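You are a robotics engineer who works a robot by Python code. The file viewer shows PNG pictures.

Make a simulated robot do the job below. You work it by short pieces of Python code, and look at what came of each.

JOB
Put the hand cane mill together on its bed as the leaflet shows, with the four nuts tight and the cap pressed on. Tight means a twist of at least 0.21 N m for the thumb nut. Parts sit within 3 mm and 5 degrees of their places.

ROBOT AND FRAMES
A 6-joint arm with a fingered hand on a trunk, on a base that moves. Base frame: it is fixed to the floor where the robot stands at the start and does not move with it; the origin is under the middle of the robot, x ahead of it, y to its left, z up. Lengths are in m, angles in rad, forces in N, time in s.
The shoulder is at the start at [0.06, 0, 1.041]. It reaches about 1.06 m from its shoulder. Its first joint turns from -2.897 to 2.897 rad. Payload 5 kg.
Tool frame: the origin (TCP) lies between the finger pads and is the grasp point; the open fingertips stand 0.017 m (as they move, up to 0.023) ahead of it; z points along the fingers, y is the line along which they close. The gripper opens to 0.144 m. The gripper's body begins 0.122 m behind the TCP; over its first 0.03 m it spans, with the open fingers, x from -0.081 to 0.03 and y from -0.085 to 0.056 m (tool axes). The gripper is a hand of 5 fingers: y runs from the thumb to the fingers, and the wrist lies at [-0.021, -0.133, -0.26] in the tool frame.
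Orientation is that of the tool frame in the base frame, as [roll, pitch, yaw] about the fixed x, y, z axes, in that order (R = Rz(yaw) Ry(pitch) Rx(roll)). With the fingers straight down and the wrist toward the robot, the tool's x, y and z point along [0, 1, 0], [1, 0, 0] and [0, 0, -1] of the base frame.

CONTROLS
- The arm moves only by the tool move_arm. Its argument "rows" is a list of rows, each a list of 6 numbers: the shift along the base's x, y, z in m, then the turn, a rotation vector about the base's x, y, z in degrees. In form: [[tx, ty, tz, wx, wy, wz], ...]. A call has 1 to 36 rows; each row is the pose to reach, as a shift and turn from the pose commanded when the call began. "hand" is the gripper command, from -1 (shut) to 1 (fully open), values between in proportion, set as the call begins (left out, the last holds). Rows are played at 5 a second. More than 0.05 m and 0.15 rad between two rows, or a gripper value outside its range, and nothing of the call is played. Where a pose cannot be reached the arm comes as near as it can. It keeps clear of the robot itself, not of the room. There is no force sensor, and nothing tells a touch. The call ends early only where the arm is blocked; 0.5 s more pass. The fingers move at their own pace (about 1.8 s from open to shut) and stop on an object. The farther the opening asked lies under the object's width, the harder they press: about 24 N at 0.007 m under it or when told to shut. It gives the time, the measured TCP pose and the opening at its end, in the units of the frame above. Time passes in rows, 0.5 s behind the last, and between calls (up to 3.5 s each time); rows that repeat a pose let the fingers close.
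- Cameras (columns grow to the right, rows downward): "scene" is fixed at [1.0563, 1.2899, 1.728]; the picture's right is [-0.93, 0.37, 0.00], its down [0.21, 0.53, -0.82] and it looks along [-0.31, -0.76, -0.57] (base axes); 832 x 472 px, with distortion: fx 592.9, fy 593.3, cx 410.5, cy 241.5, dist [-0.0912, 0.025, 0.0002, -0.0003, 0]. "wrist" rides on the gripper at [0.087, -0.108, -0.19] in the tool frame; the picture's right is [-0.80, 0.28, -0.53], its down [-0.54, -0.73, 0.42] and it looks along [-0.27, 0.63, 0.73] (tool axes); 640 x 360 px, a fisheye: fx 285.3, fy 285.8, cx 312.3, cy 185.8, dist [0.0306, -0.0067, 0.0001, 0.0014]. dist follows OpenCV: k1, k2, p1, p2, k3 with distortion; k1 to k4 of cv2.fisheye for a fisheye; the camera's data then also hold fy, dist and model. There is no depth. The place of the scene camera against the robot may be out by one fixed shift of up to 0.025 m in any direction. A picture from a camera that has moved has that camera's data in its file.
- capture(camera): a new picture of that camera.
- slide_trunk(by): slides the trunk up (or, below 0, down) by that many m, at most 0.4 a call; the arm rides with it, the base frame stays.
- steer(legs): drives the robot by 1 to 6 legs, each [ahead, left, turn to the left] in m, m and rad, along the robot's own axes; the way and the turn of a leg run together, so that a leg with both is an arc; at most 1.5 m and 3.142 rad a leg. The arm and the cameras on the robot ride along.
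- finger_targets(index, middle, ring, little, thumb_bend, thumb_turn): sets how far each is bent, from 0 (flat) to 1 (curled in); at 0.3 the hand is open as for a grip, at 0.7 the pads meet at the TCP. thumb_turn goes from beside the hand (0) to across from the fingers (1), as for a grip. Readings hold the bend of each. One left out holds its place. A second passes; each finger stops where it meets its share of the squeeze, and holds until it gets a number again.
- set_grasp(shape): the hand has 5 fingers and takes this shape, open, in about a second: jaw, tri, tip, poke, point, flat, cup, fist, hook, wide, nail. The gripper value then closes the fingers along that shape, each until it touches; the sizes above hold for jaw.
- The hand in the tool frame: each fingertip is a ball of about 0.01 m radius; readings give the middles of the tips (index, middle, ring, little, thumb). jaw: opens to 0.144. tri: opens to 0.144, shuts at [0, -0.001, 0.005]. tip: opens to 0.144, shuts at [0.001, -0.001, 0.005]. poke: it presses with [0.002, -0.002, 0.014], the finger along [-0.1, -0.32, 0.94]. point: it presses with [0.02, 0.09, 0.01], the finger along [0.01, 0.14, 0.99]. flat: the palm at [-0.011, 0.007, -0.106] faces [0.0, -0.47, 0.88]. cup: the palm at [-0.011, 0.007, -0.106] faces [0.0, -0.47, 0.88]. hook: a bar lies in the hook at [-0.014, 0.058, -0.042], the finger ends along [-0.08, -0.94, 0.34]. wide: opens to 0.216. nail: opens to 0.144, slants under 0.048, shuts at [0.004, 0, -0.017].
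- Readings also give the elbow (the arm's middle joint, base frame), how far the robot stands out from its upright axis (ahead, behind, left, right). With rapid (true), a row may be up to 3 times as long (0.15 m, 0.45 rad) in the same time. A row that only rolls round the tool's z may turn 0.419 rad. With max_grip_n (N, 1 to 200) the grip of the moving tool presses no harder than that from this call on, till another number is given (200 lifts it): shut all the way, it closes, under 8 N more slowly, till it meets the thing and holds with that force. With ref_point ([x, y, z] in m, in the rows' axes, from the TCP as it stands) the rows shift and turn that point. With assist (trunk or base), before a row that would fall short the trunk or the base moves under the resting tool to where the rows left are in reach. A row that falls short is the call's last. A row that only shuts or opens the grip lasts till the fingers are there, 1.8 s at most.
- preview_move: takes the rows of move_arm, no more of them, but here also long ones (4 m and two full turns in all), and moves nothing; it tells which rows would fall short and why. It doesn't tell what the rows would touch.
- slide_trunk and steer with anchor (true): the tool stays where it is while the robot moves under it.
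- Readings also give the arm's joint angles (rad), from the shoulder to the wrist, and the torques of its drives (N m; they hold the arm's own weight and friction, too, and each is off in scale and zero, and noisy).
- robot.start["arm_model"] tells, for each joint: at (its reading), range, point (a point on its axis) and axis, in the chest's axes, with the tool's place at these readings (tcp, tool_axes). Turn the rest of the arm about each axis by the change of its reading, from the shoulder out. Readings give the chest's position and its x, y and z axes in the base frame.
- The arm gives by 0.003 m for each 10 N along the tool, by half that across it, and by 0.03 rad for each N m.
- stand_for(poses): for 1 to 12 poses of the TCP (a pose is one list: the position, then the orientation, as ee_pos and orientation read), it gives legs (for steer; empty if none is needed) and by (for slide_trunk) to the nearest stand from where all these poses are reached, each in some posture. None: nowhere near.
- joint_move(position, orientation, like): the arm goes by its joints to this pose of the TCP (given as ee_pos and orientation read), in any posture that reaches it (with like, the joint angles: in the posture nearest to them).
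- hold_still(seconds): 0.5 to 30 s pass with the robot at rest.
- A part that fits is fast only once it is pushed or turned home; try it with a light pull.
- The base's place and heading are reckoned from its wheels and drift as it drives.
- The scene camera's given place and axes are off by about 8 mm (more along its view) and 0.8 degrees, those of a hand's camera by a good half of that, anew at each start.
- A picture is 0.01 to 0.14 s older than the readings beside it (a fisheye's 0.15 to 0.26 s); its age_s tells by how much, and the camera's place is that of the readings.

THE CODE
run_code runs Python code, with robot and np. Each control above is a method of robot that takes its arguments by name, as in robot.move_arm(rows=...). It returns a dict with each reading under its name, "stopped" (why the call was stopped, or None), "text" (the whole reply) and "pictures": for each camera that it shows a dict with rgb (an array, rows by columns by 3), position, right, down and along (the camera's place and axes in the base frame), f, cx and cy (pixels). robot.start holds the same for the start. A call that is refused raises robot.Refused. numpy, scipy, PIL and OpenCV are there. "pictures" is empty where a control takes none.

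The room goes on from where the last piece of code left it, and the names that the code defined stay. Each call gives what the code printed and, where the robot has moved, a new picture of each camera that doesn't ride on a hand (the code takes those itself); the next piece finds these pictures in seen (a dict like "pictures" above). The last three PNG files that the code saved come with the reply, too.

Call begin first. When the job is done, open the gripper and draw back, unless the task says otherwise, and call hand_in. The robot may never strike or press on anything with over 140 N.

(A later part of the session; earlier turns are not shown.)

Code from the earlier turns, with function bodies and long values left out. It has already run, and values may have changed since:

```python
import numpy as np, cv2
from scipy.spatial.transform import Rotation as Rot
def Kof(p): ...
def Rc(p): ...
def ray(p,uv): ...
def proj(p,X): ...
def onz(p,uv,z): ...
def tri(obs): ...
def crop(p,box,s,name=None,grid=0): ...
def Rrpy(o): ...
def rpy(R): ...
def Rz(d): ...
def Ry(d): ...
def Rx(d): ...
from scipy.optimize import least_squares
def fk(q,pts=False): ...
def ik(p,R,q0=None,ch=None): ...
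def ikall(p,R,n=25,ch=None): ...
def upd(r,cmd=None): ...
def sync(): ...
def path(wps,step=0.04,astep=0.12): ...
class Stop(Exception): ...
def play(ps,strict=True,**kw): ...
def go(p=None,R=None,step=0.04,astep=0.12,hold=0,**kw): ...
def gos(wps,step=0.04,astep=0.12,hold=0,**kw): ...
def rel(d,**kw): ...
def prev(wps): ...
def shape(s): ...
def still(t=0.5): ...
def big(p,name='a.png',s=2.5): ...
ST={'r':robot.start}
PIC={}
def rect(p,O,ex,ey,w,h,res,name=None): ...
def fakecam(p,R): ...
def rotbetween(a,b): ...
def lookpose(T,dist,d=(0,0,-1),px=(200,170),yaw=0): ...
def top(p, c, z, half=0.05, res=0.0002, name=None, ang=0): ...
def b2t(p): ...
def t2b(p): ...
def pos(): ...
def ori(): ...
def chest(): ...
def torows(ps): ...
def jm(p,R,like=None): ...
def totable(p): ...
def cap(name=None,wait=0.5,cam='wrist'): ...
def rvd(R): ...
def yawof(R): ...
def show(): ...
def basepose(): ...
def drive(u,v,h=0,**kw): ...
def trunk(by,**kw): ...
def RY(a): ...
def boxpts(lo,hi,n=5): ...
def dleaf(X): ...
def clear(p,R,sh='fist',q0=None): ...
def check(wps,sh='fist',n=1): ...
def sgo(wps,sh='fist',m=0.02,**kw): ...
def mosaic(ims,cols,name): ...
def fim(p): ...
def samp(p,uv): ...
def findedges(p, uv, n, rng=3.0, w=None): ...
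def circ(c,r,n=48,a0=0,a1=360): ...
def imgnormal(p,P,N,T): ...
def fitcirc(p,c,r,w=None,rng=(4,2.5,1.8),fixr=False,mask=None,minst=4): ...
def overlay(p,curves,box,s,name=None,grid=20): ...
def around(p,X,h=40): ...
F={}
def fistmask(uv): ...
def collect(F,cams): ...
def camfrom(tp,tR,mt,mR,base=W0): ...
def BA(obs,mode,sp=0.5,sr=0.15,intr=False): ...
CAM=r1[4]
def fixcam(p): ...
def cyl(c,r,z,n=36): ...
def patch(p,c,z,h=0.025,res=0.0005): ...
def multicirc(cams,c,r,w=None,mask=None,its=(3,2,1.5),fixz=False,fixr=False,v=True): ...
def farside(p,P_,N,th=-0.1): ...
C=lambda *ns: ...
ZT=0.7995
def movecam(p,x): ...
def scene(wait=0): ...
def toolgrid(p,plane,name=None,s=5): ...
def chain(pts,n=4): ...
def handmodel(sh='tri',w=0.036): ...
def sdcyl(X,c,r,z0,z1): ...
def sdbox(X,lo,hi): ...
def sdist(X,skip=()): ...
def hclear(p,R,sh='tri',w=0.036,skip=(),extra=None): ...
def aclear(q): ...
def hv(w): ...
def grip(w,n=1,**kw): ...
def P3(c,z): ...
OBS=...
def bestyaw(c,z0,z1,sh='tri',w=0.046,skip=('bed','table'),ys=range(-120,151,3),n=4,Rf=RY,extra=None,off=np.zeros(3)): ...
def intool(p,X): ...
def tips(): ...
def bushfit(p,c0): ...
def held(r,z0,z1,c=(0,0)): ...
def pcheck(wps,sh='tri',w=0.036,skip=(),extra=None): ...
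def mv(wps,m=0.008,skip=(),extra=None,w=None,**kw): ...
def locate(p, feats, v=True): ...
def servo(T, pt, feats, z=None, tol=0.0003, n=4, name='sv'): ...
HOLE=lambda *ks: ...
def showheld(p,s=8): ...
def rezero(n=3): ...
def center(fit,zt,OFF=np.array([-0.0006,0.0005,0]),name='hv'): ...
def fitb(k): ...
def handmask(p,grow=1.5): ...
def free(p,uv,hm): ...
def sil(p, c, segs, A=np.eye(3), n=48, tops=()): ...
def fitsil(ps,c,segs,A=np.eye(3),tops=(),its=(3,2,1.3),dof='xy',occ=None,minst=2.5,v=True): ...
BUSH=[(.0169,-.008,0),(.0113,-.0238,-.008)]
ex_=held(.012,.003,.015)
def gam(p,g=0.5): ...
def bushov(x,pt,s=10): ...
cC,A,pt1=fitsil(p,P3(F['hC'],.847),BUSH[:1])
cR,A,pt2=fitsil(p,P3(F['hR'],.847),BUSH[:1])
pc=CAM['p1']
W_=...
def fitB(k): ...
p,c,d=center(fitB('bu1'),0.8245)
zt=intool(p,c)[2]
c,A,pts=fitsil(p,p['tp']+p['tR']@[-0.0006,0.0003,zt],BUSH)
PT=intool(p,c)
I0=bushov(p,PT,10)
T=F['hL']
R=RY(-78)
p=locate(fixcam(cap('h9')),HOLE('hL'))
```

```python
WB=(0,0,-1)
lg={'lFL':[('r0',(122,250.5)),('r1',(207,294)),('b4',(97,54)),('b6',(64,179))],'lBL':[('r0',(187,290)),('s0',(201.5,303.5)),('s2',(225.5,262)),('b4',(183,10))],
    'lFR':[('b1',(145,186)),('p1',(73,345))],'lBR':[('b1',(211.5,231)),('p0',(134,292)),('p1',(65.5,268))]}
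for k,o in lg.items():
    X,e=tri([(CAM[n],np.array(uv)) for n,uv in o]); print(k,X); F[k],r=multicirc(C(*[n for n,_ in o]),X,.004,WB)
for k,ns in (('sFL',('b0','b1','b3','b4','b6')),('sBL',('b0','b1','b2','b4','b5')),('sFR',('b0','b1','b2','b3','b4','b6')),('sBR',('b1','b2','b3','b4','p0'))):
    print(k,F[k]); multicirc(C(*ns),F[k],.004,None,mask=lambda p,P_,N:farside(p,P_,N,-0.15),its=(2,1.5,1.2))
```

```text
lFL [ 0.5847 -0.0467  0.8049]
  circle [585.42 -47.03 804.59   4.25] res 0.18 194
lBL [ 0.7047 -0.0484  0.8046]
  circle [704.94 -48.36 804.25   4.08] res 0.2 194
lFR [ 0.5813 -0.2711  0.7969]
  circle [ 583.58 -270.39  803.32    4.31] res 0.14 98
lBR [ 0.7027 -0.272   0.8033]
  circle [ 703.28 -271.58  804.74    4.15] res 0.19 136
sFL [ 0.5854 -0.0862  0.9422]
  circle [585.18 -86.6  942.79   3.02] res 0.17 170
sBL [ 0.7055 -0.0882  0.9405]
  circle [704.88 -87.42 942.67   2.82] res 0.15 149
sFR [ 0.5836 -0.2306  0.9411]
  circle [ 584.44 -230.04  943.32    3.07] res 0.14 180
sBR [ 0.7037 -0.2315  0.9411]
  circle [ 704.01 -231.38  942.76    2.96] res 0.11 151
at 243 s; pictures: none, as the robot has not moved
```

```python
BC=np.array([0.64463,-0.15886,0]); BR_=Rz(-0.42)
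for k,(a,b) in {'sFL':(-1,1),'sBL':(1,1),'sFR':(-1,-1),'sBR':(1,-1)}.items():
    F[k]=BC+BR_@np.array([a*0.05988,b*0.07186,0.9428]); print(k,F[k])
    F['l'+k[1:]]=BC+BR_@np.array([a*0.05988,b*0.1117,0.8044]); print(F['l'+k[1:]])
LUG=lambda *ks:[(F['l'+k],.0042,WB) for k in ks]
locate(fixcam(PIC['h9']),HOLE('hL')+LUG('FL','BL'))
PT=np.array([0.0000,0.0017,0.0017])
mv([(ST['p']+[0,-0.0005,-0.042],None)],skip=('bed','table','bC','bR'),step=0.012)
p=servo(T,PT,LUG('FL','BL'),n=3,tol=0.0005)
X=p['tp']+p['tR']@PT; I1=showheld(gam(p,.6))
rel([0,0,0.8575-X[2]],step=0.004); show(); print(tips())
p=servo(T,PT,LUG('FL','BL'),n=1)
mosaic([I1,showheld(gam(p,.6))],2,'a.png')
```

```text
sFL [ 0.5853 -0.0866  0.9428]
[ 0.5856 -0.0467  0.8044]
sBL [ 0.705  -0.0874  0.9428]
[ 0.7053 -0.0476  0.8044]
sFR [ 0.5842 -0.2303  0.9428]
[ 0.5839 -0.2701  0.8044]
sBR [ 0.704  -0.2312  0.9428]
[ 0.7037 -0.271   0.8044]
  seen-known mm [[0.09, 0.71], [-0.12, 0.77], [-0.2, 0.67]]
  seen-known mm [[-0.03, 0.21], [-0.31, 0.07]]
  point [ 0.629  -0.121   0.8684] off mm [ 0.62 -0.27  0.  ] tilt [-0.13  0.09]
  seen-known mm [[-0.26, -0.29], [-0.5, -0.28]]
  point [ 0.6292 -0.1219  0.8685] off mm [0.46 0.68 0.  ] tilt [-0.14  0.07]
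  seen-known mm [[-0.03, -0.4], [-0.02, -0.63]]
  point [ 0.6302 -0.1218  0.8688] off mm [-0.57  0.53  0.  ] tilt [-0.12  0.05]
t 248.7 pos [ 0.6293 -0.1195  0.8586] err mm [-0.9  0.   0.2] rot err [-0.18  0.14 -0.05] yaw -78.1 w 0.0247 q [-0.62  0.54  0.    1.99 -1.03  1.21  2.14] 
[[12.0, 22.1, 4.6], [-12.0, 20.9, 5.9], [-0.5, -24.5, 4.5]]
  seen-known mm [[0.13, -0.1], [-0.09, -0.33]]
  point [ 0.6298 -0.1214  0.8571] off mm [-0.15  0.17  0.  ] tilt [-0.19  0.06]
at 249 s; pictures: scene, a.png
```

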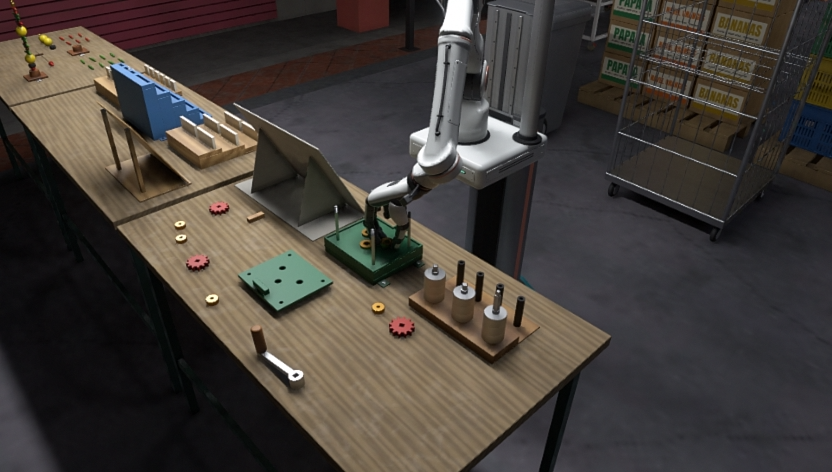

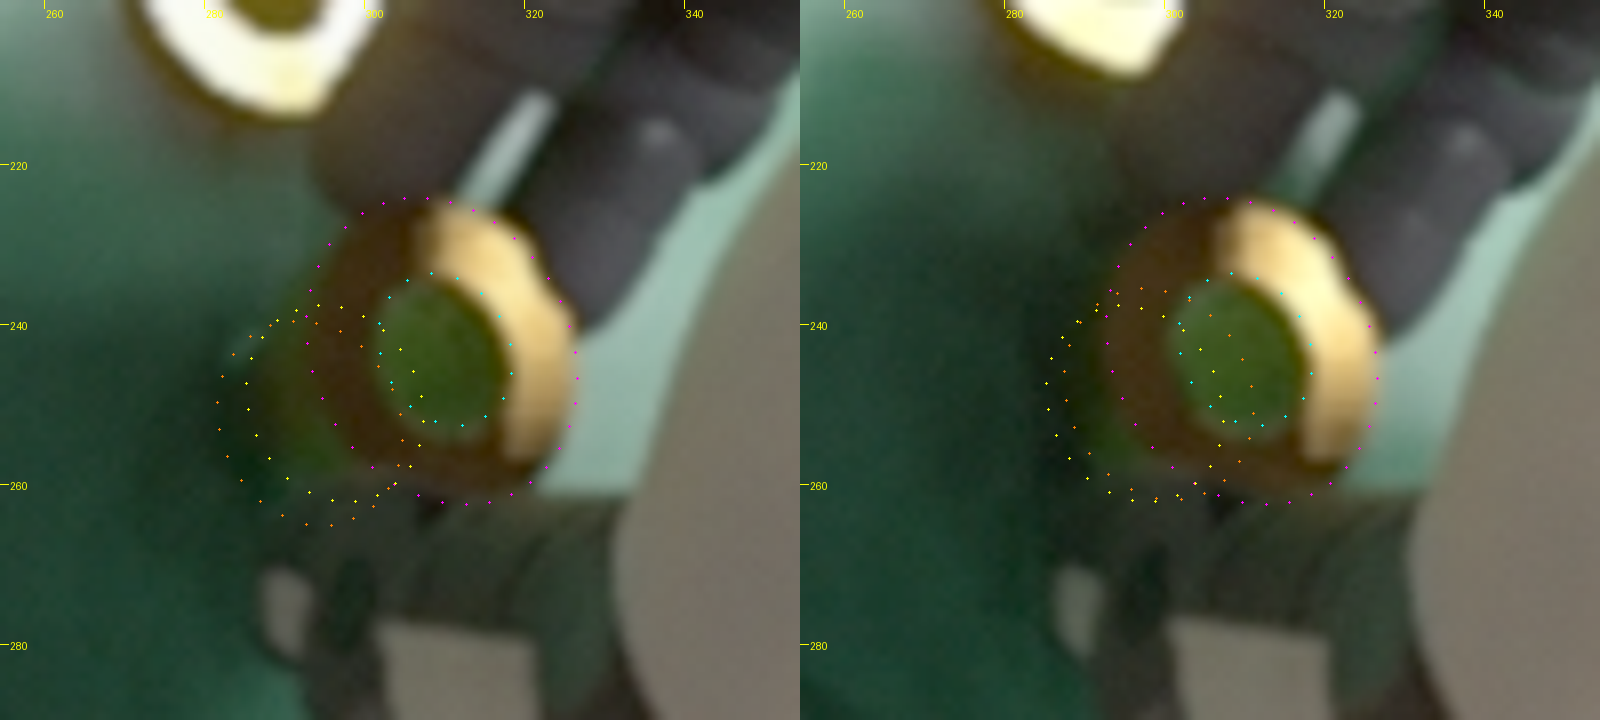

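```python
grip(0.044,3)
mv([(P3(ST['p'],0.97),None)],skip=('bed','table','bR','bC'),step=0.015,m=0.005)
OBS['bL']=('c',F['hL'],0.017,0.8,0.847)
p1=locate(fixcam(cap('c5')),LUG('FL','BL'))
mv([(P3(ST['p'],1.0),None),(np.array([0.66,-0.19,1.0]),RY(-40))])
p2=locate(fixcam(cap('c6')),LUG('FL','BL'))
pp=[]
for k in 'LCR':
    c,A,pts=fitsil([p1,p2],P3(F['h'+k],.847),BUSH[:1]); F['b'+k]=c; print(k,(c-F['h'+k])*1e3); pp.append(pts[1])
overlay(p2,pp,(140,200,320,350),5,'a.png')
ims=[]
for k in('ro1','ro2','ro3'):
    for n in ('r0','r1','r2'):
        ims.append(crop(CAM[n],around(CAM[n],F[k],48),4))
mosaic(ims,3,'b.png')
```

```text
seen-known mm [[-0.1, -0.38]]
  seen-known mm [[0.53, 0.75], [0.64, 0.4]]
  fit [ 0.6295 -0.1226  0.847 ] tilt [ 0. -0.] res 0.28 n 113
L [-0.1786 -1.3159  7.9375]
  fit [ 0.6671 -0.1601  0.847 ] tilt [ 0. -0.] res 0.18 n 98
C [ 0.3054 -1.0956  7.8712]
  fit [ 0.6286 -0.1985  0.847 ] tilt [ 0. -0.] res 0.30 n 99
R [-0.4192 -2.2753  7.9662]
at 257 s; pictures: scene, a.png, b.png
```

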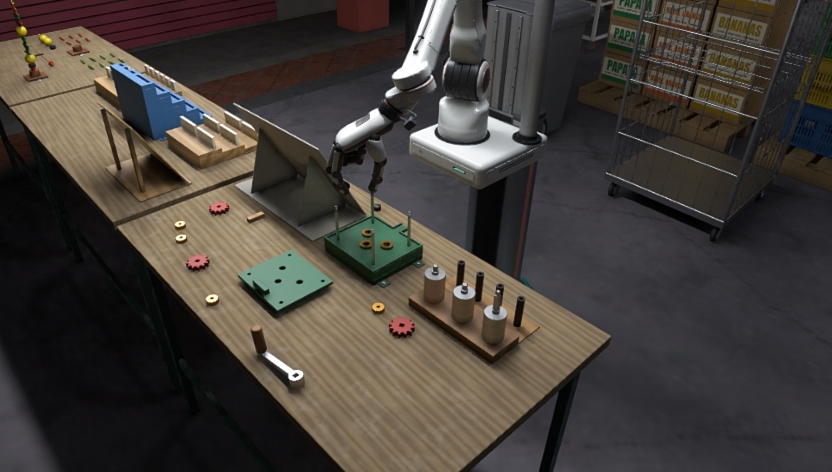

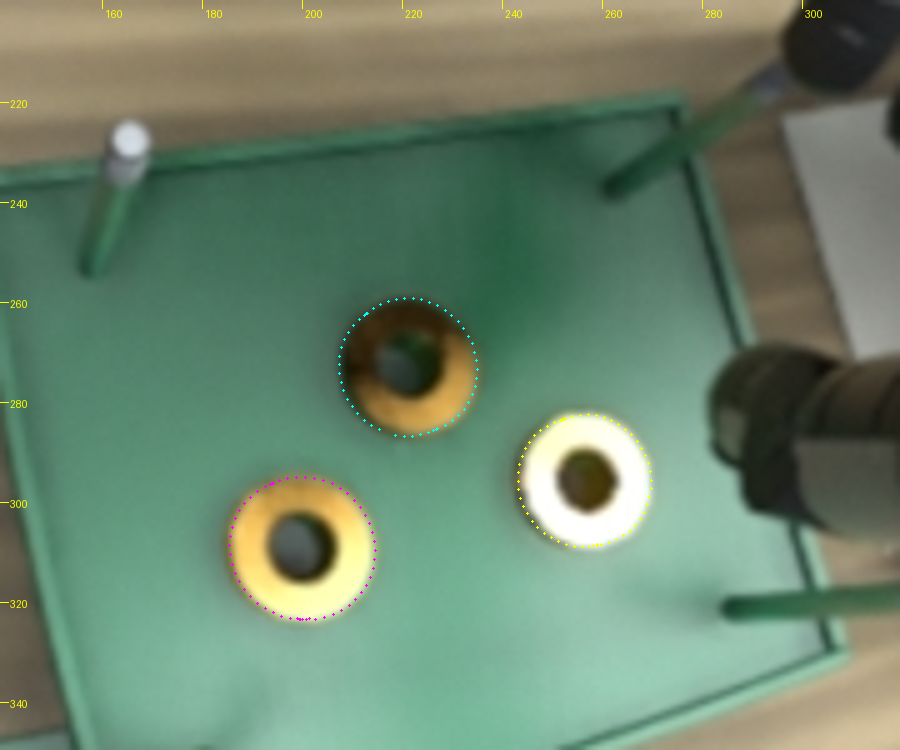

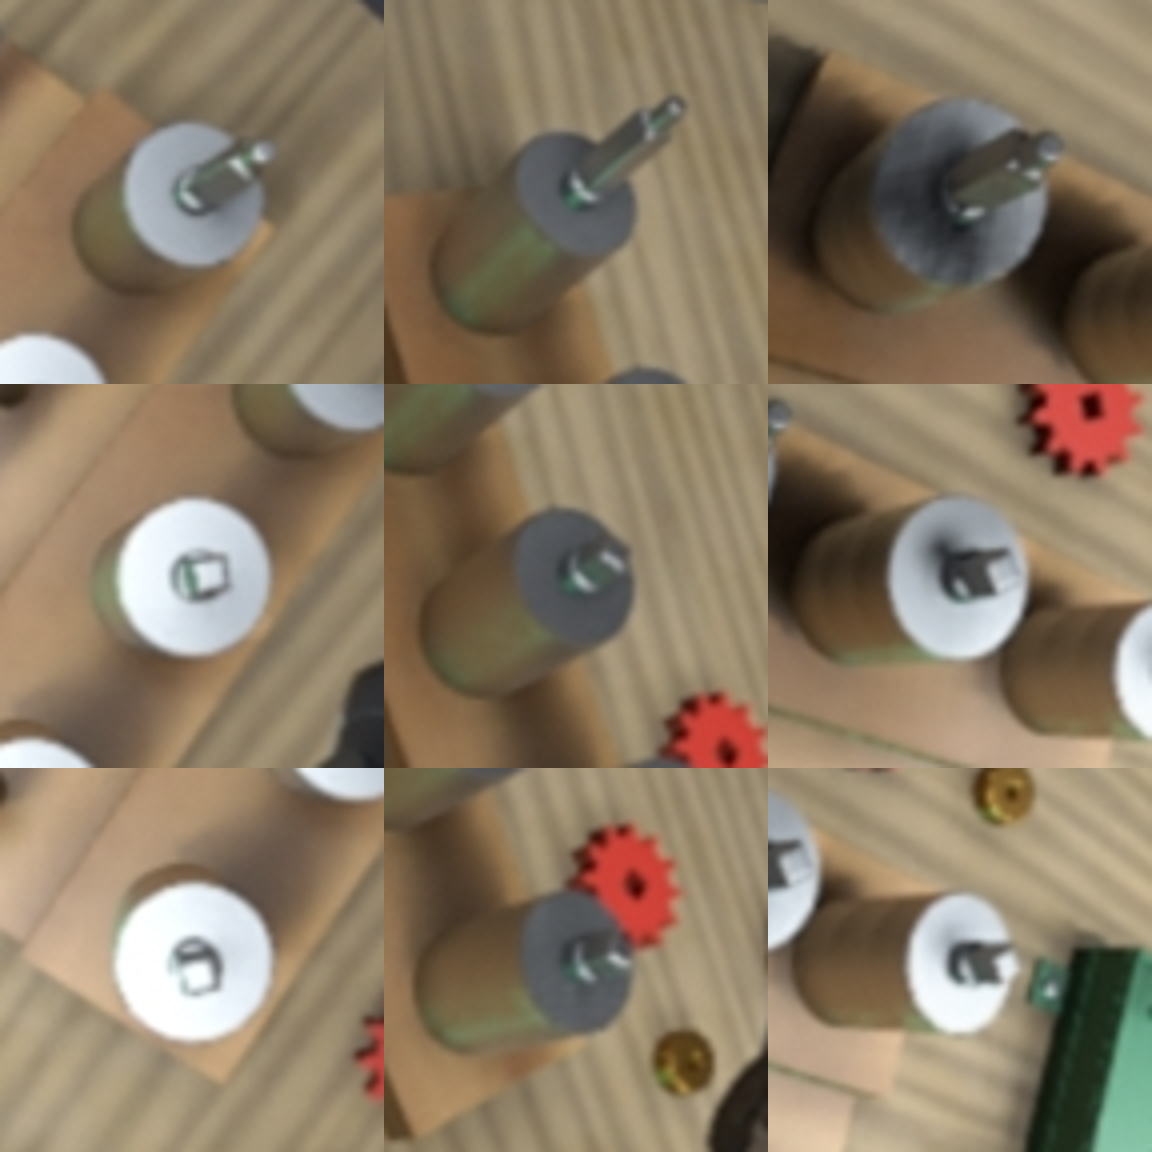

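```python
mv([(np.array([0.66,-0.1,1.06]),RY(0))])
trunk(-0.13,anchor=True); rezero()
grip(0.03)
for n,T_,dist,d,px,yaw in (('r3',P3(F['ro3'],0.92),0.30,(0.1,0,-1),(190,200),40),('r4',P3(F['ro1'],0.95),0.30,(0.05,0.05,-1),(190,200),60),('r5',P3(F['ro1'],0.93),0.33,(0.9,-0.35,-0.75),(200,190),20)):
    p_,R_=lookpose(T_,dist,d,px,yaw); zz=max(1.05,p_[2]); print(n,p_)
    mv([(P3(ST['p'],max(zz,ST['p'][2])),None),(P3(p_,zz),R_),(p_,R_)],m=0.015); CAM[n]=fixcam(cap(n))
print(tri([(CAM['r0'],proj(CAM['r0'],F['ro1']).round()+[17.5,-9.7]),(CAM['r1'],proj(CAM['r1'],F['ro1']).round()+[25,-21.3]),(CAM['r2'],proj(CAM['r2'],F['ro1']).round()+[22,-10.8])]))
print(tri([(CAM['r0'],proj(CAM['r0'],F['ro2']).round()+[4,-0.2]),(CAM['r2'],proj(CAM['r2'],F['ro2']).round()+[10.8,-0.6])]))
mosaic([crop(CAM[n],around(CAM[n],P3(F[k],z),45),6.5,grid=20) for n,k,z in (('r3','ro3',.91),('r3','ro2',.91),('r4','ro1',.93),('r4','ro2',.91),('r5','ro1',.93),('r5','ro2',.88))],3,'a.png')
```

```text
r3 [0.7416 0.0227 1.0153]
r4 [0.7658 0.2297 1.0407]
Traceback (most recent call last):
  File "code54", line 7, in <module>
    mv([(P3(ST['p'],max(zz,ST['p'][2])),None),(P3(p_,zz),R_),(p_,R_)],m=0.015); CAM[n]=fixcam(cap(n))
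    ~~^^^^^^^^^^^^^^^^^^^^^^^^^^^^^^^^^^^^^^^^^^^^^^^^^^^^^^^^^^^^^^^^^^^^^^^^
Stop: unsafe ((0.0967, 'ro1s'), 0.0201, 0.303, 1.34, 1.27, array([-0.71,  1.05,  0.  ,  0.21, -0.55,  1.83, -0.93]))
at 266 s; pictures: scene
```

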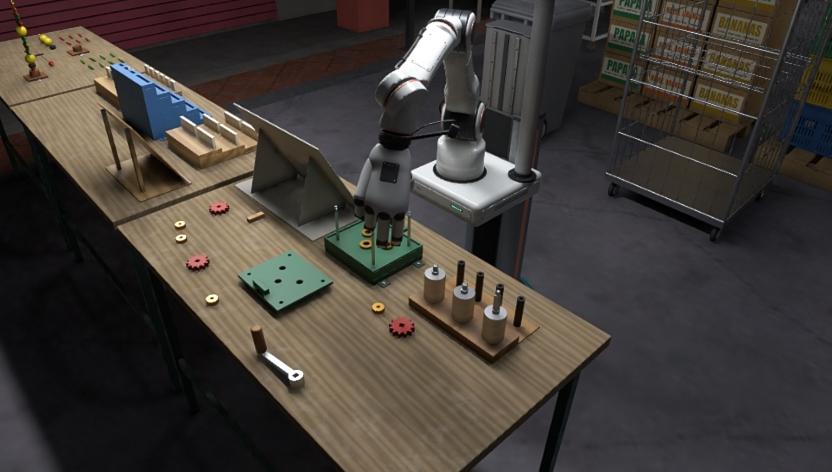

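```python
for n,T_,dist,d,px,yaw in (('r4',P3(F['ro1'],0.95),0.28,(0.05,0.1,-1),(190,210),15),('r5',P3(F['ro1'],0.93),0.33,(0.9,-0.35,-0.75),(200,190),20)):
    p_,R_=lookpose(T_,dist,d,px,yaw); zz=max(1.04,p_[2]); print(n,p_)
    mv([(P3(ST['p'],max(zz,ST['p'][2])),None),(P3(p_,zz),R_),(p_,R_)],m=0.015); CAM[n]=fixcam(cap(n))
print(tri([(CAM['r0'],proj(CAM['r0'],F['ro1']).round()+[17.5,-9.7]),(CAM['r1'],proj(CAM['r1'],F['ro1']).round()+[25,-21.3]),(CAM['r2'],proj(CAM['r2'],F['ro1']).round()+[22,-10.8])]))
print(tri([(CAM['r0'],proj(CAM['r0'],F['ro2']).round()+[4,-0.2]),(CAM['r2'],proj(CAM['r2'],F['ro2']).round()+[10.8,-0.6])]))
mosaic([crop(CAM[n],around(CAM[n],P3(F[k],z),45),6.5,grid=20) for n,k,z in (('r3','ro3',.91),('r3','ro2',.91),('r4','ro1',.93),('r4','ro2',.91),('r5','ro1',.93),('r5','ro2',.88))],3,'a.png')
```

```text
r4 [0.7197 0.1754 1.01  ]
r5 [0.5919 0.2145 1.0486]
(array([0.673 , 0.2694, 0.952 ]), [array([-0.6, -0.3]), array([-0.2,  0. ]), array([ 0.5, -1. ])])
(array([0.6721, 0.1794, 0.9173]), [array([-0.5, -0.2]), array([ 0.1, -0.6])])
at 271 s; pictures: scene, a.png
```

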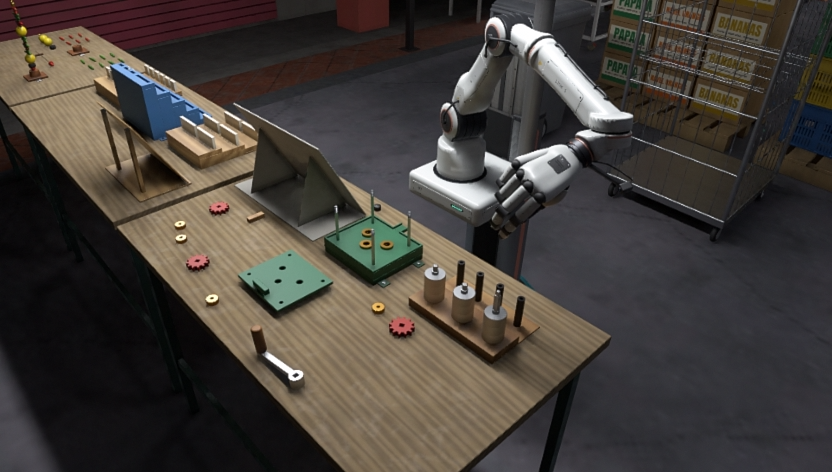

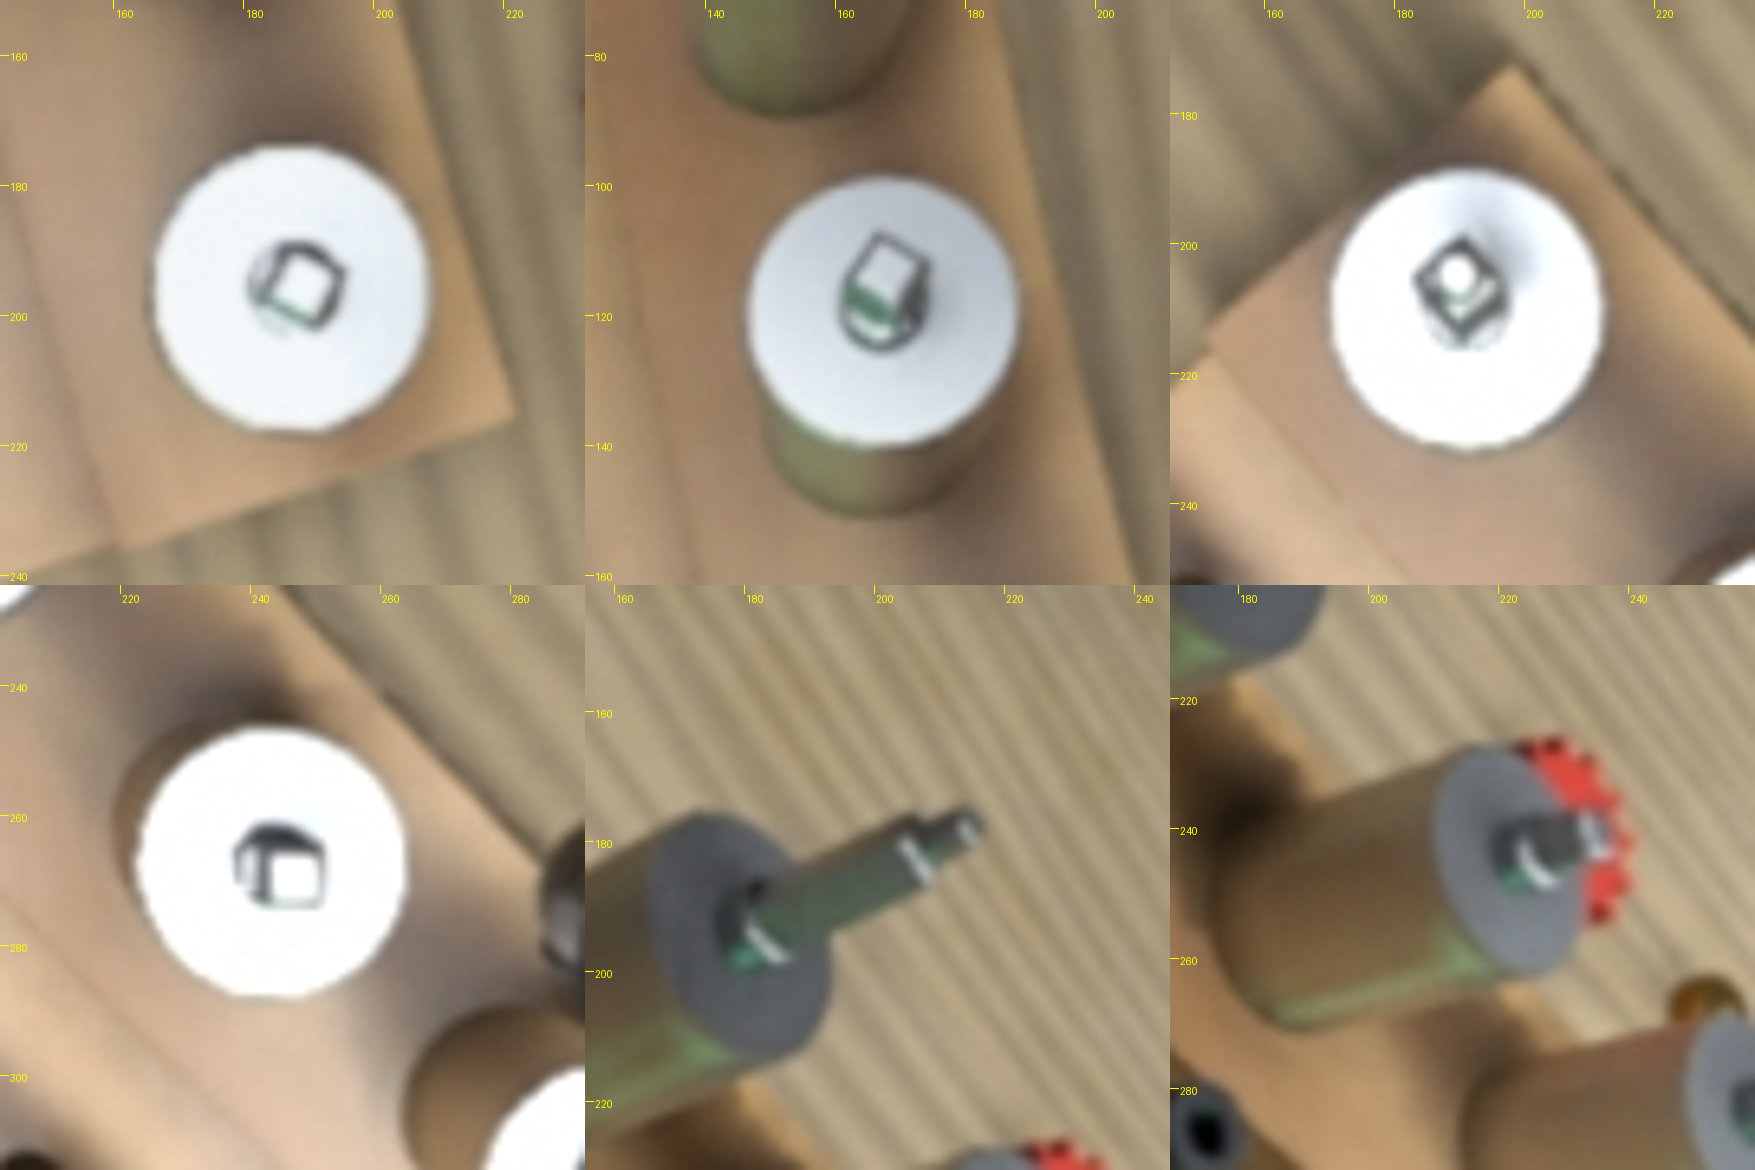

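```python
def sq(c,a,z,ang,n=6):
    t=np.linspace(-1,1,n,endpoint=False); e=np.c_[np.ones(n),t,0*t]*a/2
    return np.vstack([e@Rz(ang+90*i).T for i in range(4)])+P3(c,z)
for k in('ro1','ro2','ro3'):
    F[k],r=multicirc(C('r0','r1','r2','r3','r4','r5') if k=='ro2' else C('r0','r1','r2',*(('r4','r5') if k=='ro1' else ('r3',))),F[k],.024,(0,0,-1))
def rolov(c,long,ang):
    z=c[2]
    cur=[cyl(c,.024,z),cyl(c,.024,z-.07),cyl(c,.0075,z+.008,16),sq(c,.0105,z+(.046 if long else .022),ang,4)]
    if long: cur.append(cyl(c,.0038,z+.057,10))
    return cur
ims=[overlay(CAM[n],rolov(F[k],k=='ro1',-0.4 if k=='ro1' else 44.6),around(CAM[n],P3(F[k],z),h),290/h) for n,k,z,h in (('r5','ro1',.90,52),('r5','ro2',.88,40),('r2','ro1',.91,42),('r3','ro2',.9,25),('r4','ro1',.93,25),('r3','ro3',.9,25))]
mosaic(ims,3,'a.png')
for z in (0.912,):
    print('C',bestyaw(F['hC'],z,z+0.09,w=0.058,skip=('bed','table')))
    OBS['RC']=('c',F['hC'],0.024,0.8,0.917); OBS['RCs']=('c',F['hC'],0.008,0.8,0.975)
    print('L',bestyaw(F['hL'],z,z+0.09,w=0.058,skip=('bed','table')))
    print('R',bestyaw(F['hR'],z,z+0.09,w=0.058,skip=('bed','table')))
    del OBS['RC'],OBS['RCs']
for k in('ro1','ro2','ro3'): print(k,bestyaw(F[k],0.89,0.98,w=0.06,skip=(k,'table'),n=6))
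```

```text
circle [672.95 270.73 894.94  24.08] res 0.38 166
  circle [672.33 180.65 895.32  24.14] res 0.37 237
  circle [671.71  90.57 895.23  24.13] res 0.19 158
C [((0.0257, 'sFL'), 150), ((0.0239, 'sBR'), 18), ((0.0188, 'sBR'), -99), ((0.0166, 'sBR'), -27)]
L [((0.0123, 'RC'), -120), ((0.0085, 'RC'), 81), ((-0.01, 'RCs'), 27), ((-0.0127, 'RCs'), -3)]
R [((0.0162, 'sFR'), -57), ((0.0117, 'sBR'), -30), ((-0.0041, 'RCs'), 150), ((-0.01, 'RCs'), 117)]
ro1 [((0.0399, 'sl1'), 33), ((0.0335, 'ro2'), 138), ((0.0274, 'sl1'), -3), ((0.0199, 'ro2s'), -30), ((0.0055, 'ro2'), -120), ((0.0025, 'ro2'), -96)]
ro2 [((0.0324, 'sl3'), 12), ((0.0324, 'ro1'), 27), ((0.0198, 'ro3s'), -30), ((0.0107, 'ro1s'), 132), ((0.0053, 'ro3'), -120), ((0.0023, 'ro3'), -96)]
ro3 [((0.0398, 'sl4'), -33), ((0.0346, 'sl4'), 24), ((0.0196, 'ro2s'), 150), ((0.0183, 'ro2'), -120), ((0.0019, 'ro2'), 84)]
at 271 s; pictures: a.png
```

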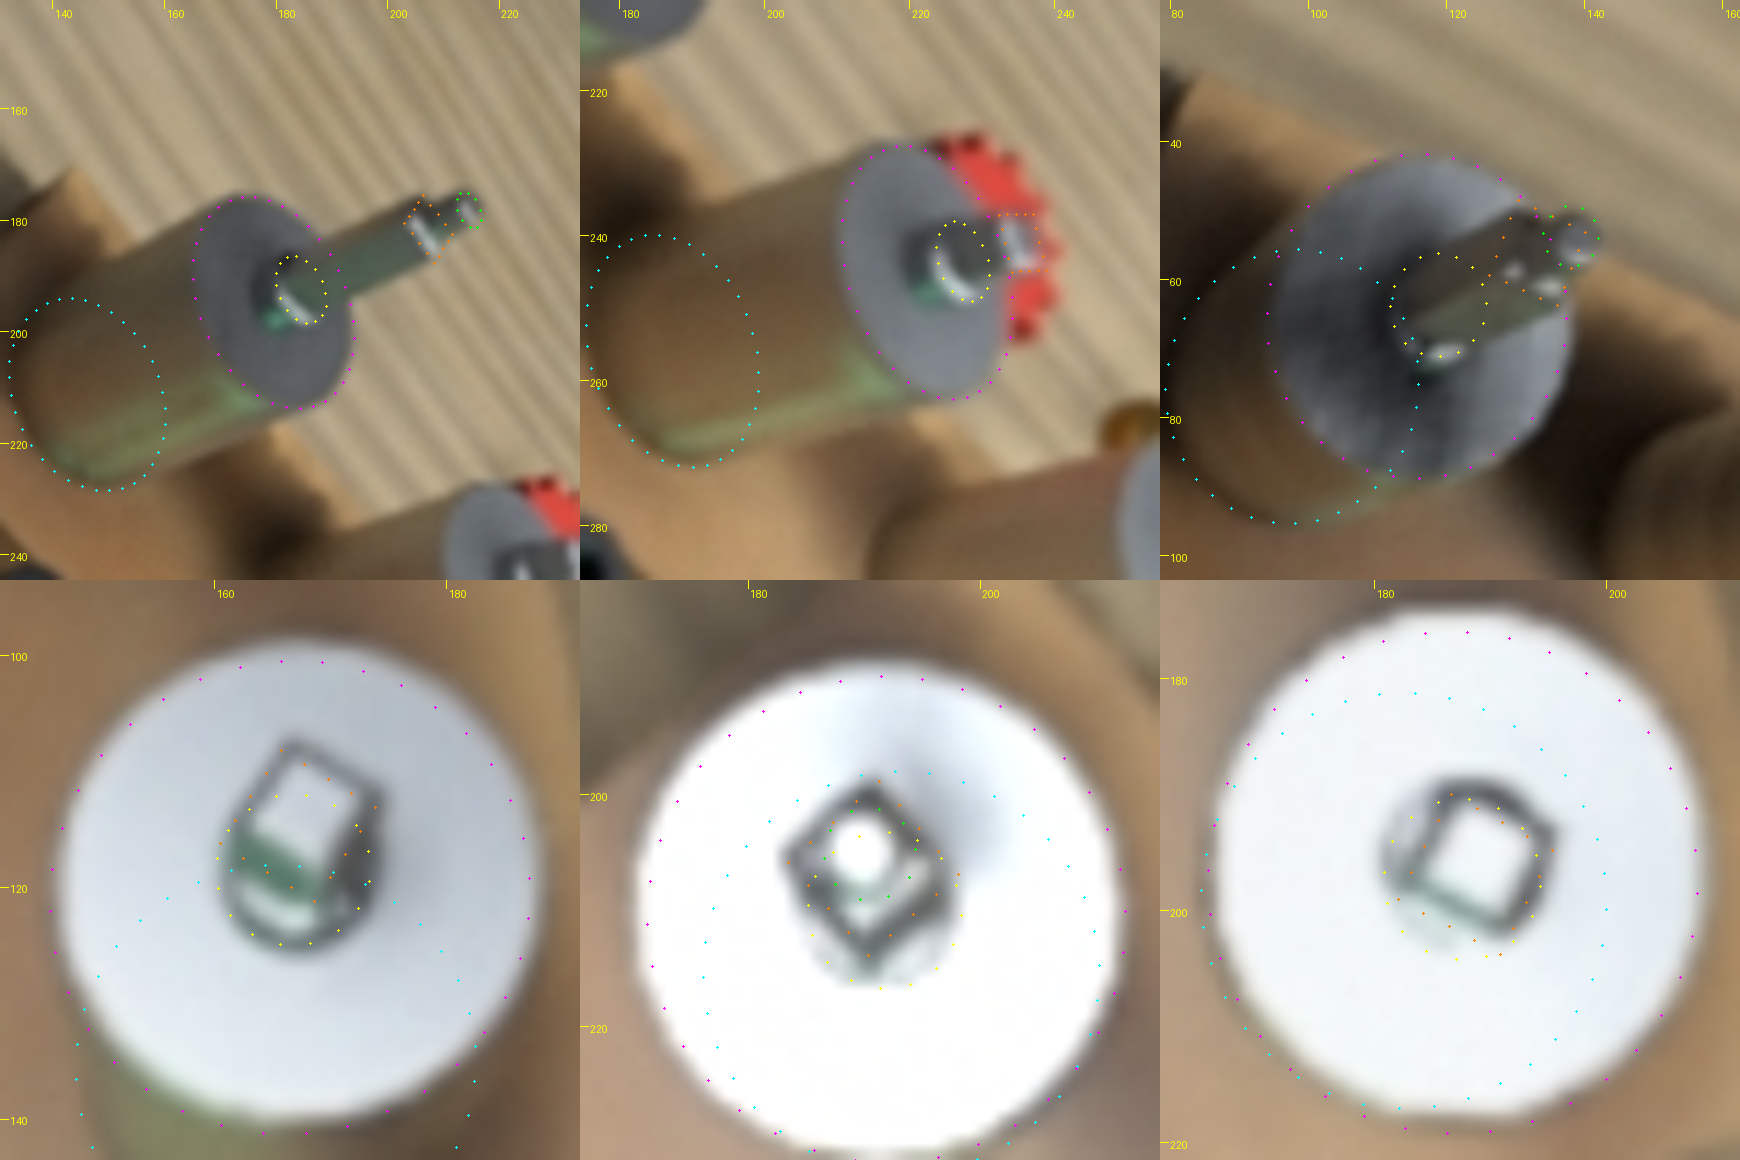

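```python
def ROL(long): return [(.0241,-.07,0),(.0078,0,.008)]
def fitR(k):
    def f(p):
        hm=handmask(p)
        return fitcirc(p,F[k],.0241,fixr=True,mask=lambda P_,N,uv:free(p,uv,hm))[0]
    return f
R=RY(18); grip(0.066)
mv([(P3(ST['p'],1.06),None),(P3(F['ro1'],1.03),R),(P3(F['ro1'],0.93),R)],skip=('ro1',),step=0.03); show()
p,c,d=center(fitR('ro1'),0.891)
mv([(ST['p']+d,None)],skip=('ro1',),step=0.015)
p,c,d=center(fitR('ro1'),0.891); zt=intool(p,c)[2]; pA=p
I0=overlay(gam(p,.7),rolov(c,True,0),(250,180,380,310),6)
mosaic([I0,crop(scene(),(450,260,540,360),7.8)],2,'a.png')
```

```text
t 274.8 pos [0.6728 0.2687 0.9298] err mm [-0.2 -2.1 -0.2] rot err [-0.17  0.16 -0.03] yaw 18.0 w 0.065 q [-0.92  0.52  0.    1.44 -0.76  0.83  0.72] 
  part [0.6739 0.2706 0.8949] in tool [ 1.4  1.3 34.5] move [  0.    2.1 -38.4]
  part [0.6725 0.2706 0.8949] in tool [-0.6  0.1 -4.9] move [-0.4 -0.1  1. ]
at 277 s; pictures: scene, a.png
```

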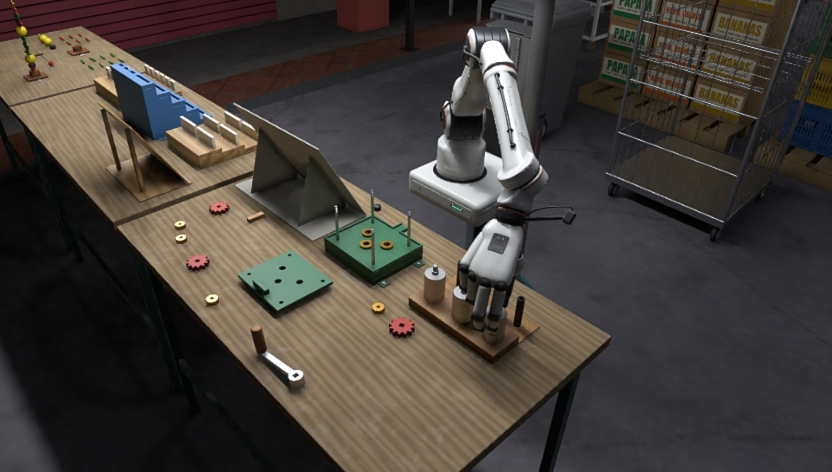

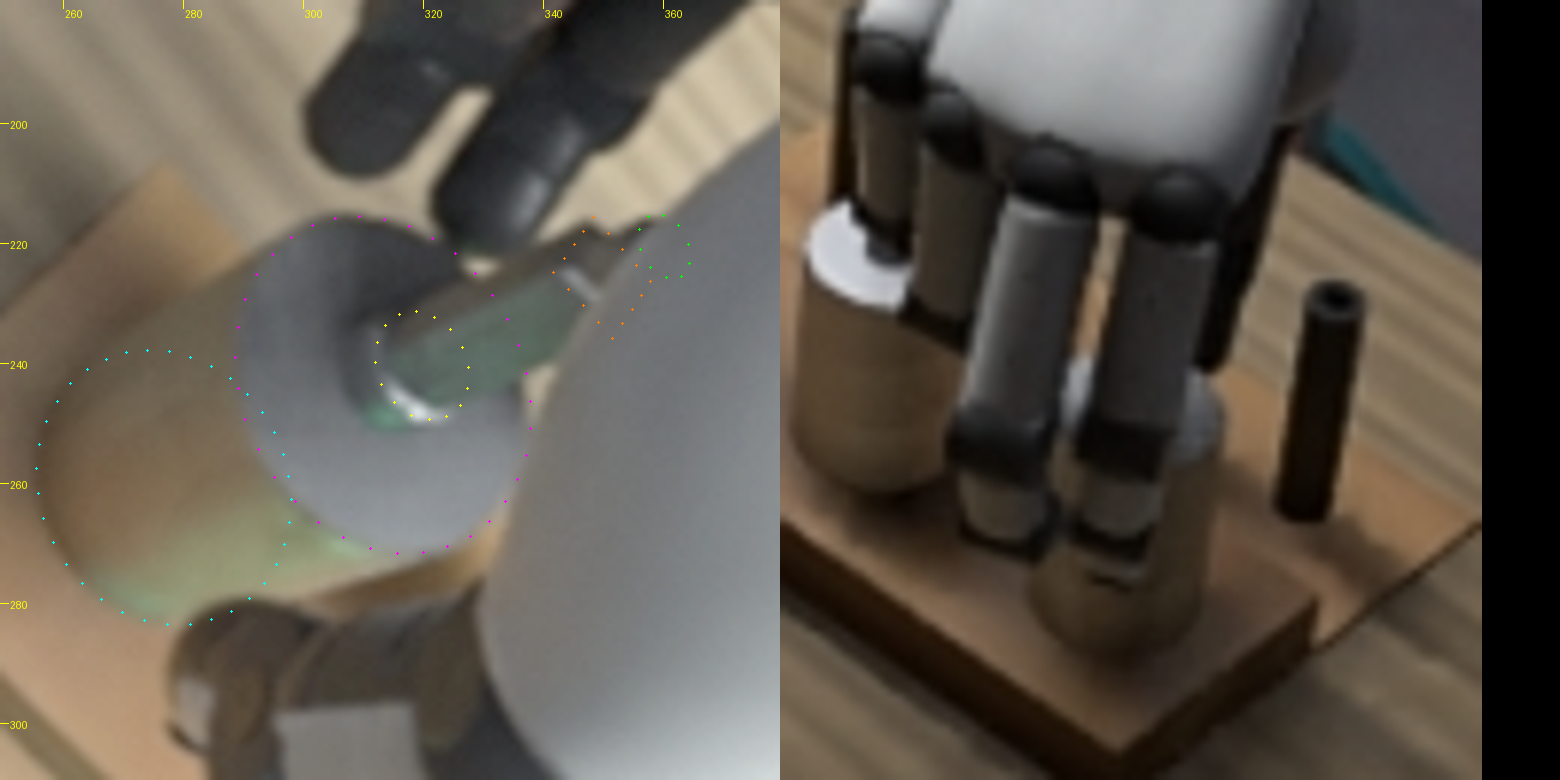

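```python
grip(0,1,max_grip_n=20); still(1); print(tips()); show(); print(ST['r']['joint torques'])
pB=fixcam(cap('h10')); c,A,pts=fitsil(pB,F['ro1'],ROL(1),tops=[(.0241,0)],dof='xyab'); print(intool(pB,c)*1e3)
rel([0,0,0.03],step=0.005); rel([0,0,0.04],step=0.015); show(); print(tips(),ST['r']['joint torques'])
p=fixcam(cap('h11')); sc=scene()
c,A,pts=fitsil(p,p['tp']+p['tR']@[-0.0006,0.0003,zt],ROL(1),tops=[(.0241,0)],dof='xyab'); print(intool(p,c)*1e3)
def rolovA(c,A,long=False):
    cur=[circ([0,0,z],r,n)[0]@A.T+c for r,z,n in((.024,0,36),(.024,-.07,36),(.0075,-.09,12))]; return cur
mosaic([overlay(gam(p,.7),pts+rolovA(c,A),(250,190,360,310),7),overlay(gam(sc,.7),rolovA(c,A),around(sc,c-[0,0,.04],42),10)],2,'a.png')
```

```text
[[13.3, 29.9, 6.6], [-12.2, 29.9, 5.4], [0.1, -32.2, 3.6]]
t 279.5 pos [0.6725 0.2711 0.8902] err mm [-0.5 -1.7 -1.4] rot err [-0.17  0.16 -0.14] yaw 17.9 w 0.0423 q [-0.92  0.56  0.    1.47 -0.8   0.75  0.81] 
[0.28, -30.01, -0.04, -19.14, -0.97, -1.72, 0.11]
  fit [0.6728 0.2716 0.8949] tilt [0.3 0.5] res 0.23 n 75
[ 0.357   0.7301 -5.2311]
t 282.8 pos [0.6736 0.2729 0.9599] err mm [ 0.6  0.1 -1.7] rot err [-0.23  0.14 -0.03] yaw 18.0 w 0.0415 q [-0.92  0.5   0.    1.38 -0.75  0.9   0.65] 
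[[13.3, 29.9, 6.6], [-12.7, 31.0, 4.7], [0.1, -32.2, 3.6]] [0.49, -34.75, -0.01, -24.28, -1.45, -2.31, 0.2]
  fit [0.6746 0.2731 0.9651] tilt [0.  0.2] res 0.18 n 74
[ 0.5281  0.6682 -4.9449]
at 283 s; pictures: scene, a.png
```

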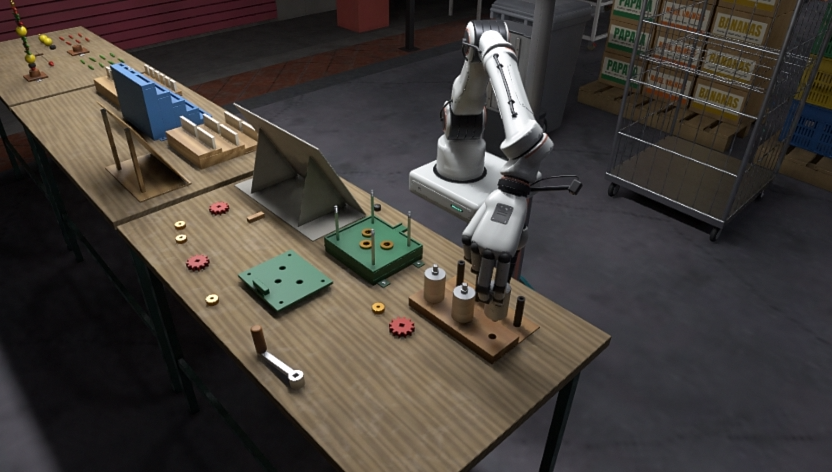

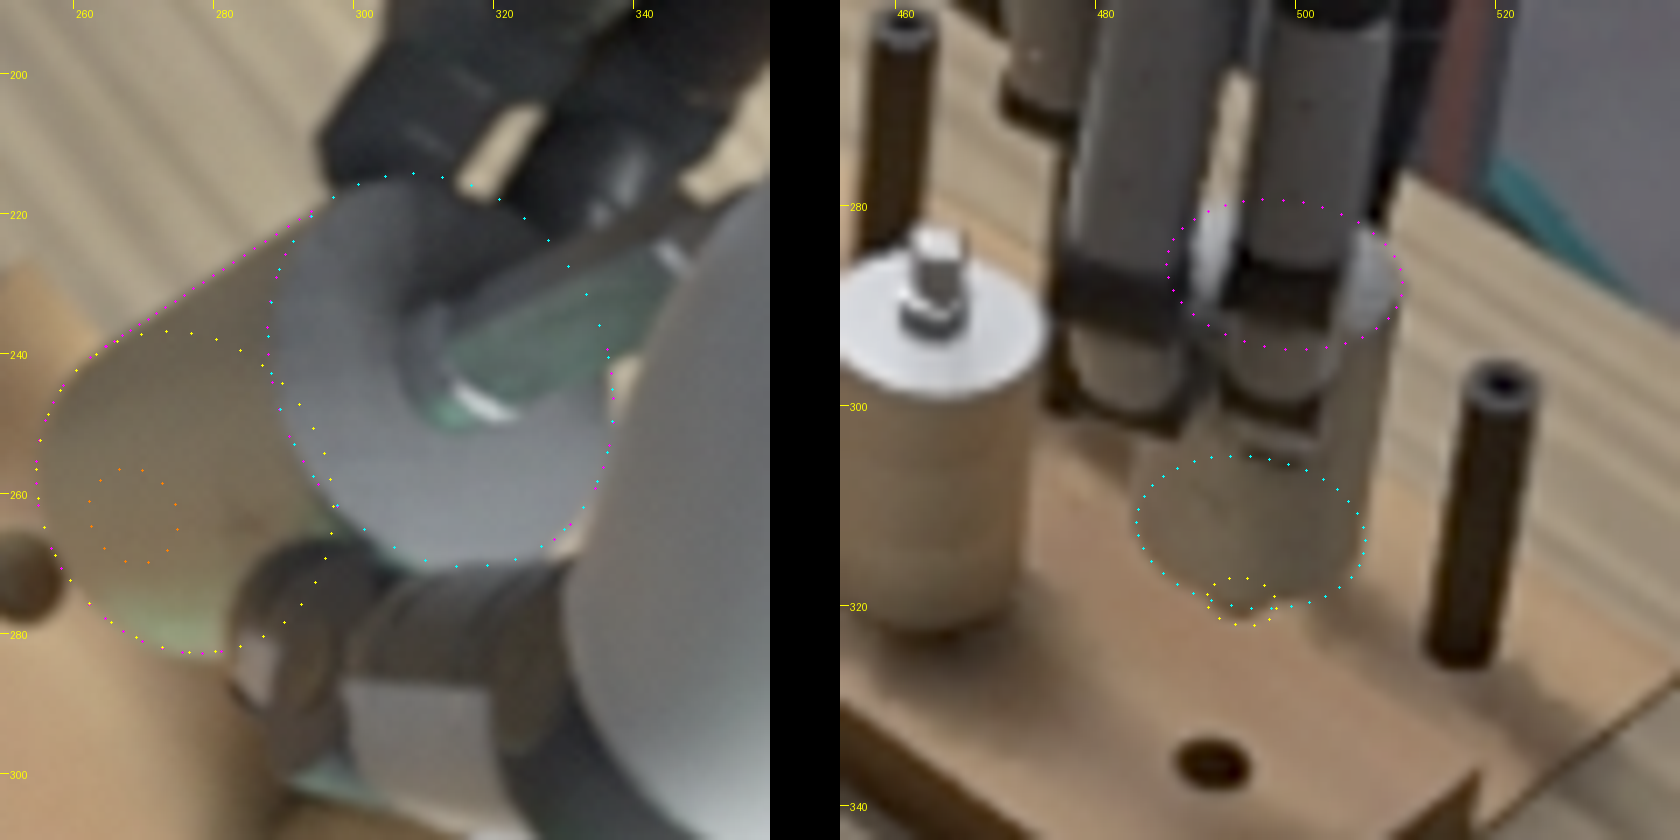

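```python
lib12=r'''
def landmarks(p,keys,occ=None):
    hm=handmask(p); out=[]
    for k in keys:
        c0,r,w,m=LM[k]
        uv=proj(p,c0); rp=r/np.linalg.norm(c0-p['position'])*285
        if not(rp+3<uv[1]<357-rp) or np.hypot(uv[0]-312,uv[1]-186)>290 or uv[0]>420: continue
        if not free(p,uv[None],(hm[0],hm[1]+rp))[0]: continue
        if occ is not None and occ(p,c0,uv): continue
        c,_,res,fr=fitcirc(p,c0,r,w,fixr=True,rng=(min(3.5,rp*0.9),1.8,1.4),mask=(lambda P_,N,uv:farside(p,P_,N,-0.25)) if m else None)
        if res<0.3 and fr>(0.4 if m else 0.65): out.append((k,c0,proj(p,c)))
    return out
def turncam(p,x):
    # shift (mm) and turn (deg) the tool with its camera about the TCP
    q=dict(p); R=Rot.from_rotvec(np.radians(x[3:6])).as_matrix()
    q['tp']=p['tp']+x[:3]*1e-3; q['tR']=R@p['tR']; q['position']=q['tp']+R@(p['position']-p['tp'])
    for k in('right','down','along'): q[k]=R@p[k]
    return q
def loc(p,keys=None,occ=None,sxy=0.7,syaw=0.06,sz=0.4,v=True):
    L=landmarks(p,keys or list(LM),occ)
    if not L: print('  no landmarks'); return p
    X=np.array([l[1] for l in L]); U=np.array([l[2] for l in L]); sg=np.array([sxy,sxy,sz,0.06,0.06,syaw])
    s=least_squares(lambda x:np.r_[(proj(turncam(p,x),X)-U).ravel()/0.2,x/sg],np.zeros(6),loss='soft_l1',f_scale=1.5)
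    if v: print('  loc',s.x.round(2),{l[0]:np.hypot(*(s.fun[2*i:2*i+2]*0.2)).round(2).item() for i,l in enumerate(L)})
    return turncam(p,s.x)
def align(T,pt,keys=None,occ=None,tol=0.0005,n=3,gain=0.8,name='sv',z=None):
    for i in range(n):
        p=loc(fixcam(cap(name)),keys,occ)
        X=p['tp']+p['tR']@pt; e=P3(T,X[2] if z is None else z)-X
        print('  point',X,'off mm',(e*1e3).round(2))
        if np.hypot(e[0],e[1])<tol and abs(e[2])<0.001: break
        if i<n-1: rel(e*(1 if np.linalg.norm(e)>0.0015 else gain),step=0.01)
    return p,X
def behind(c,A,segs,grow=3):
    def occ(p,X,uv):
        for r,z0,z1 in segs:
            h=cv2.convexHull(proj(p,np.vstack([circ([0,0,z],r,24)[0] for z in(z0,z1)])@A.T+c).astype(np.float32))
            if cv2.pointPolygonTest(h,(float(uv[0]),float(uv[1])),True)>-grow: return True
        return False
    return occ
'''
exec(lib12); open('lib12.py','w').write(lib12)
LM={}
for k in('FL','BL','FR','BR'): LM['l'+k]=(F['l'+k],.0042,WB,False); LM['s'+k]=(F['s'+k],.003,None,True)
for n in ('b0','b1','b4','h5','h7','h9','c5','c6'): print(n,end=''); q=loc(fixcam(PIC[n]))
CT_,AT_=intool(p,c),p['tR'].T@A
del OBS['ro1'],OBS['ro1s']
ex_=np.array([[0,0,z,.024] for z in(.02,.03,.042)]+[[0,0,.078,.008]])
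T=F['hC']; TIP=CT_+AT_@[0,0,-0.088]; print(TIP)
mv([(P3(ST['p'],1.055),None),(P3(T,1.055),R),(P3(T,0.99),R)],extra=ex_,step=0.03); show()
p=loc(fixcam(cap('h12')))
c,A,pts=fitsil(p,p['tp']+p['tR']@CT_,ROL(1),p['tR']@AT_,tops=[(.0241,0)],dof='xyab'); print(intool(p,c)*1e3,intool(p,c+A@[0,0,-.088])*1e3)
overlay(p,pts+[cyl(F['h'+k],.0169,.847) for k in 'LCR'],(120,150,360,350),5,'a.png');
```

```text
b0  loc [ 0.52  0.09 -0.31  0.03 -0.05 -0.  ] {'lFL': 0.72, 'sFL': 0.17, 'sBL': 0.28, 'lFR': 0.66, 'sFR': 0.16, 'lBR': 0.69}
b1  loc [-0.41  0.74 -0.05 -0.01 -0.05  0.04] {'lFL': 1.21, 'sFL': 0.16, 'lBL': 1.0, 'sBL': 0.25, 'lFR': 0.31, 'sFR': 0.37, 'lBR': 0.56, 'sBR': 0.05}
b4  loc [ 0.08 -0.59  0.1   0.04 -0.01  0.04] {'lFL': 0.18, 'sFL': 0.32, 'lBL': 0.3, 'sBL': 0.11, 'sFR': 0.28, 'sBR': 0.03}
h5  loc [ 0.87  0.1   0.4   0.01 -0.02  0.02] {'sFL': 0.1, 'sBL': 0.25}
h7  loc [ 0.03 -0.49 -0.04  0.06 -0.06 -0.01] {'lFL': 0.08, 'lBL': 0.43, 'sBL': 0.25}
h9  loc [-0.24 -0.82  0.17  0.02 -0.11 -0.02] {'lFL': 0.14, 'lBL': 0.27, 'sBL': 0.3, 'sBR': 0.03}
c5  loc [-0.14  0.24 -0.    0.   -0.02 -0.04] {'lFL': 0.12, 'sBL': 0.04, 'sBR': 0.16}
c6  loc [-0.51 -0.21 -0.06 -0.02  0.01  0.01] {'lBL': 0.1, 'sBL': 0.05}
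[0.0008 0.0009 0.0831]
t 288.2 pos [ 0.6668 -0.1603  0.9902] err mm [-0.  -1.2  0.2] rot err [-0.17  0.16 -0.03] yaw 18.0 w 0.0413 q [-0.14 -0.18  0.    2.16  0.04  0.62 -0.47] 
  loc [ 0.35 -0.33 -0.06 -0.05 -0.01  0.06] {'lFL': 0.26, 'sFL': 0.09, 'sBL': 0.34}
  fit [ 0.6674 -0.16    0.9947] tilt [0.3 0.4] res 0.23 n 75
[ 0.7555  0.4933 -4.9447] [ 1.6558  0.5141 83.0507]
at 289 s; pictures: scene, a.png
```

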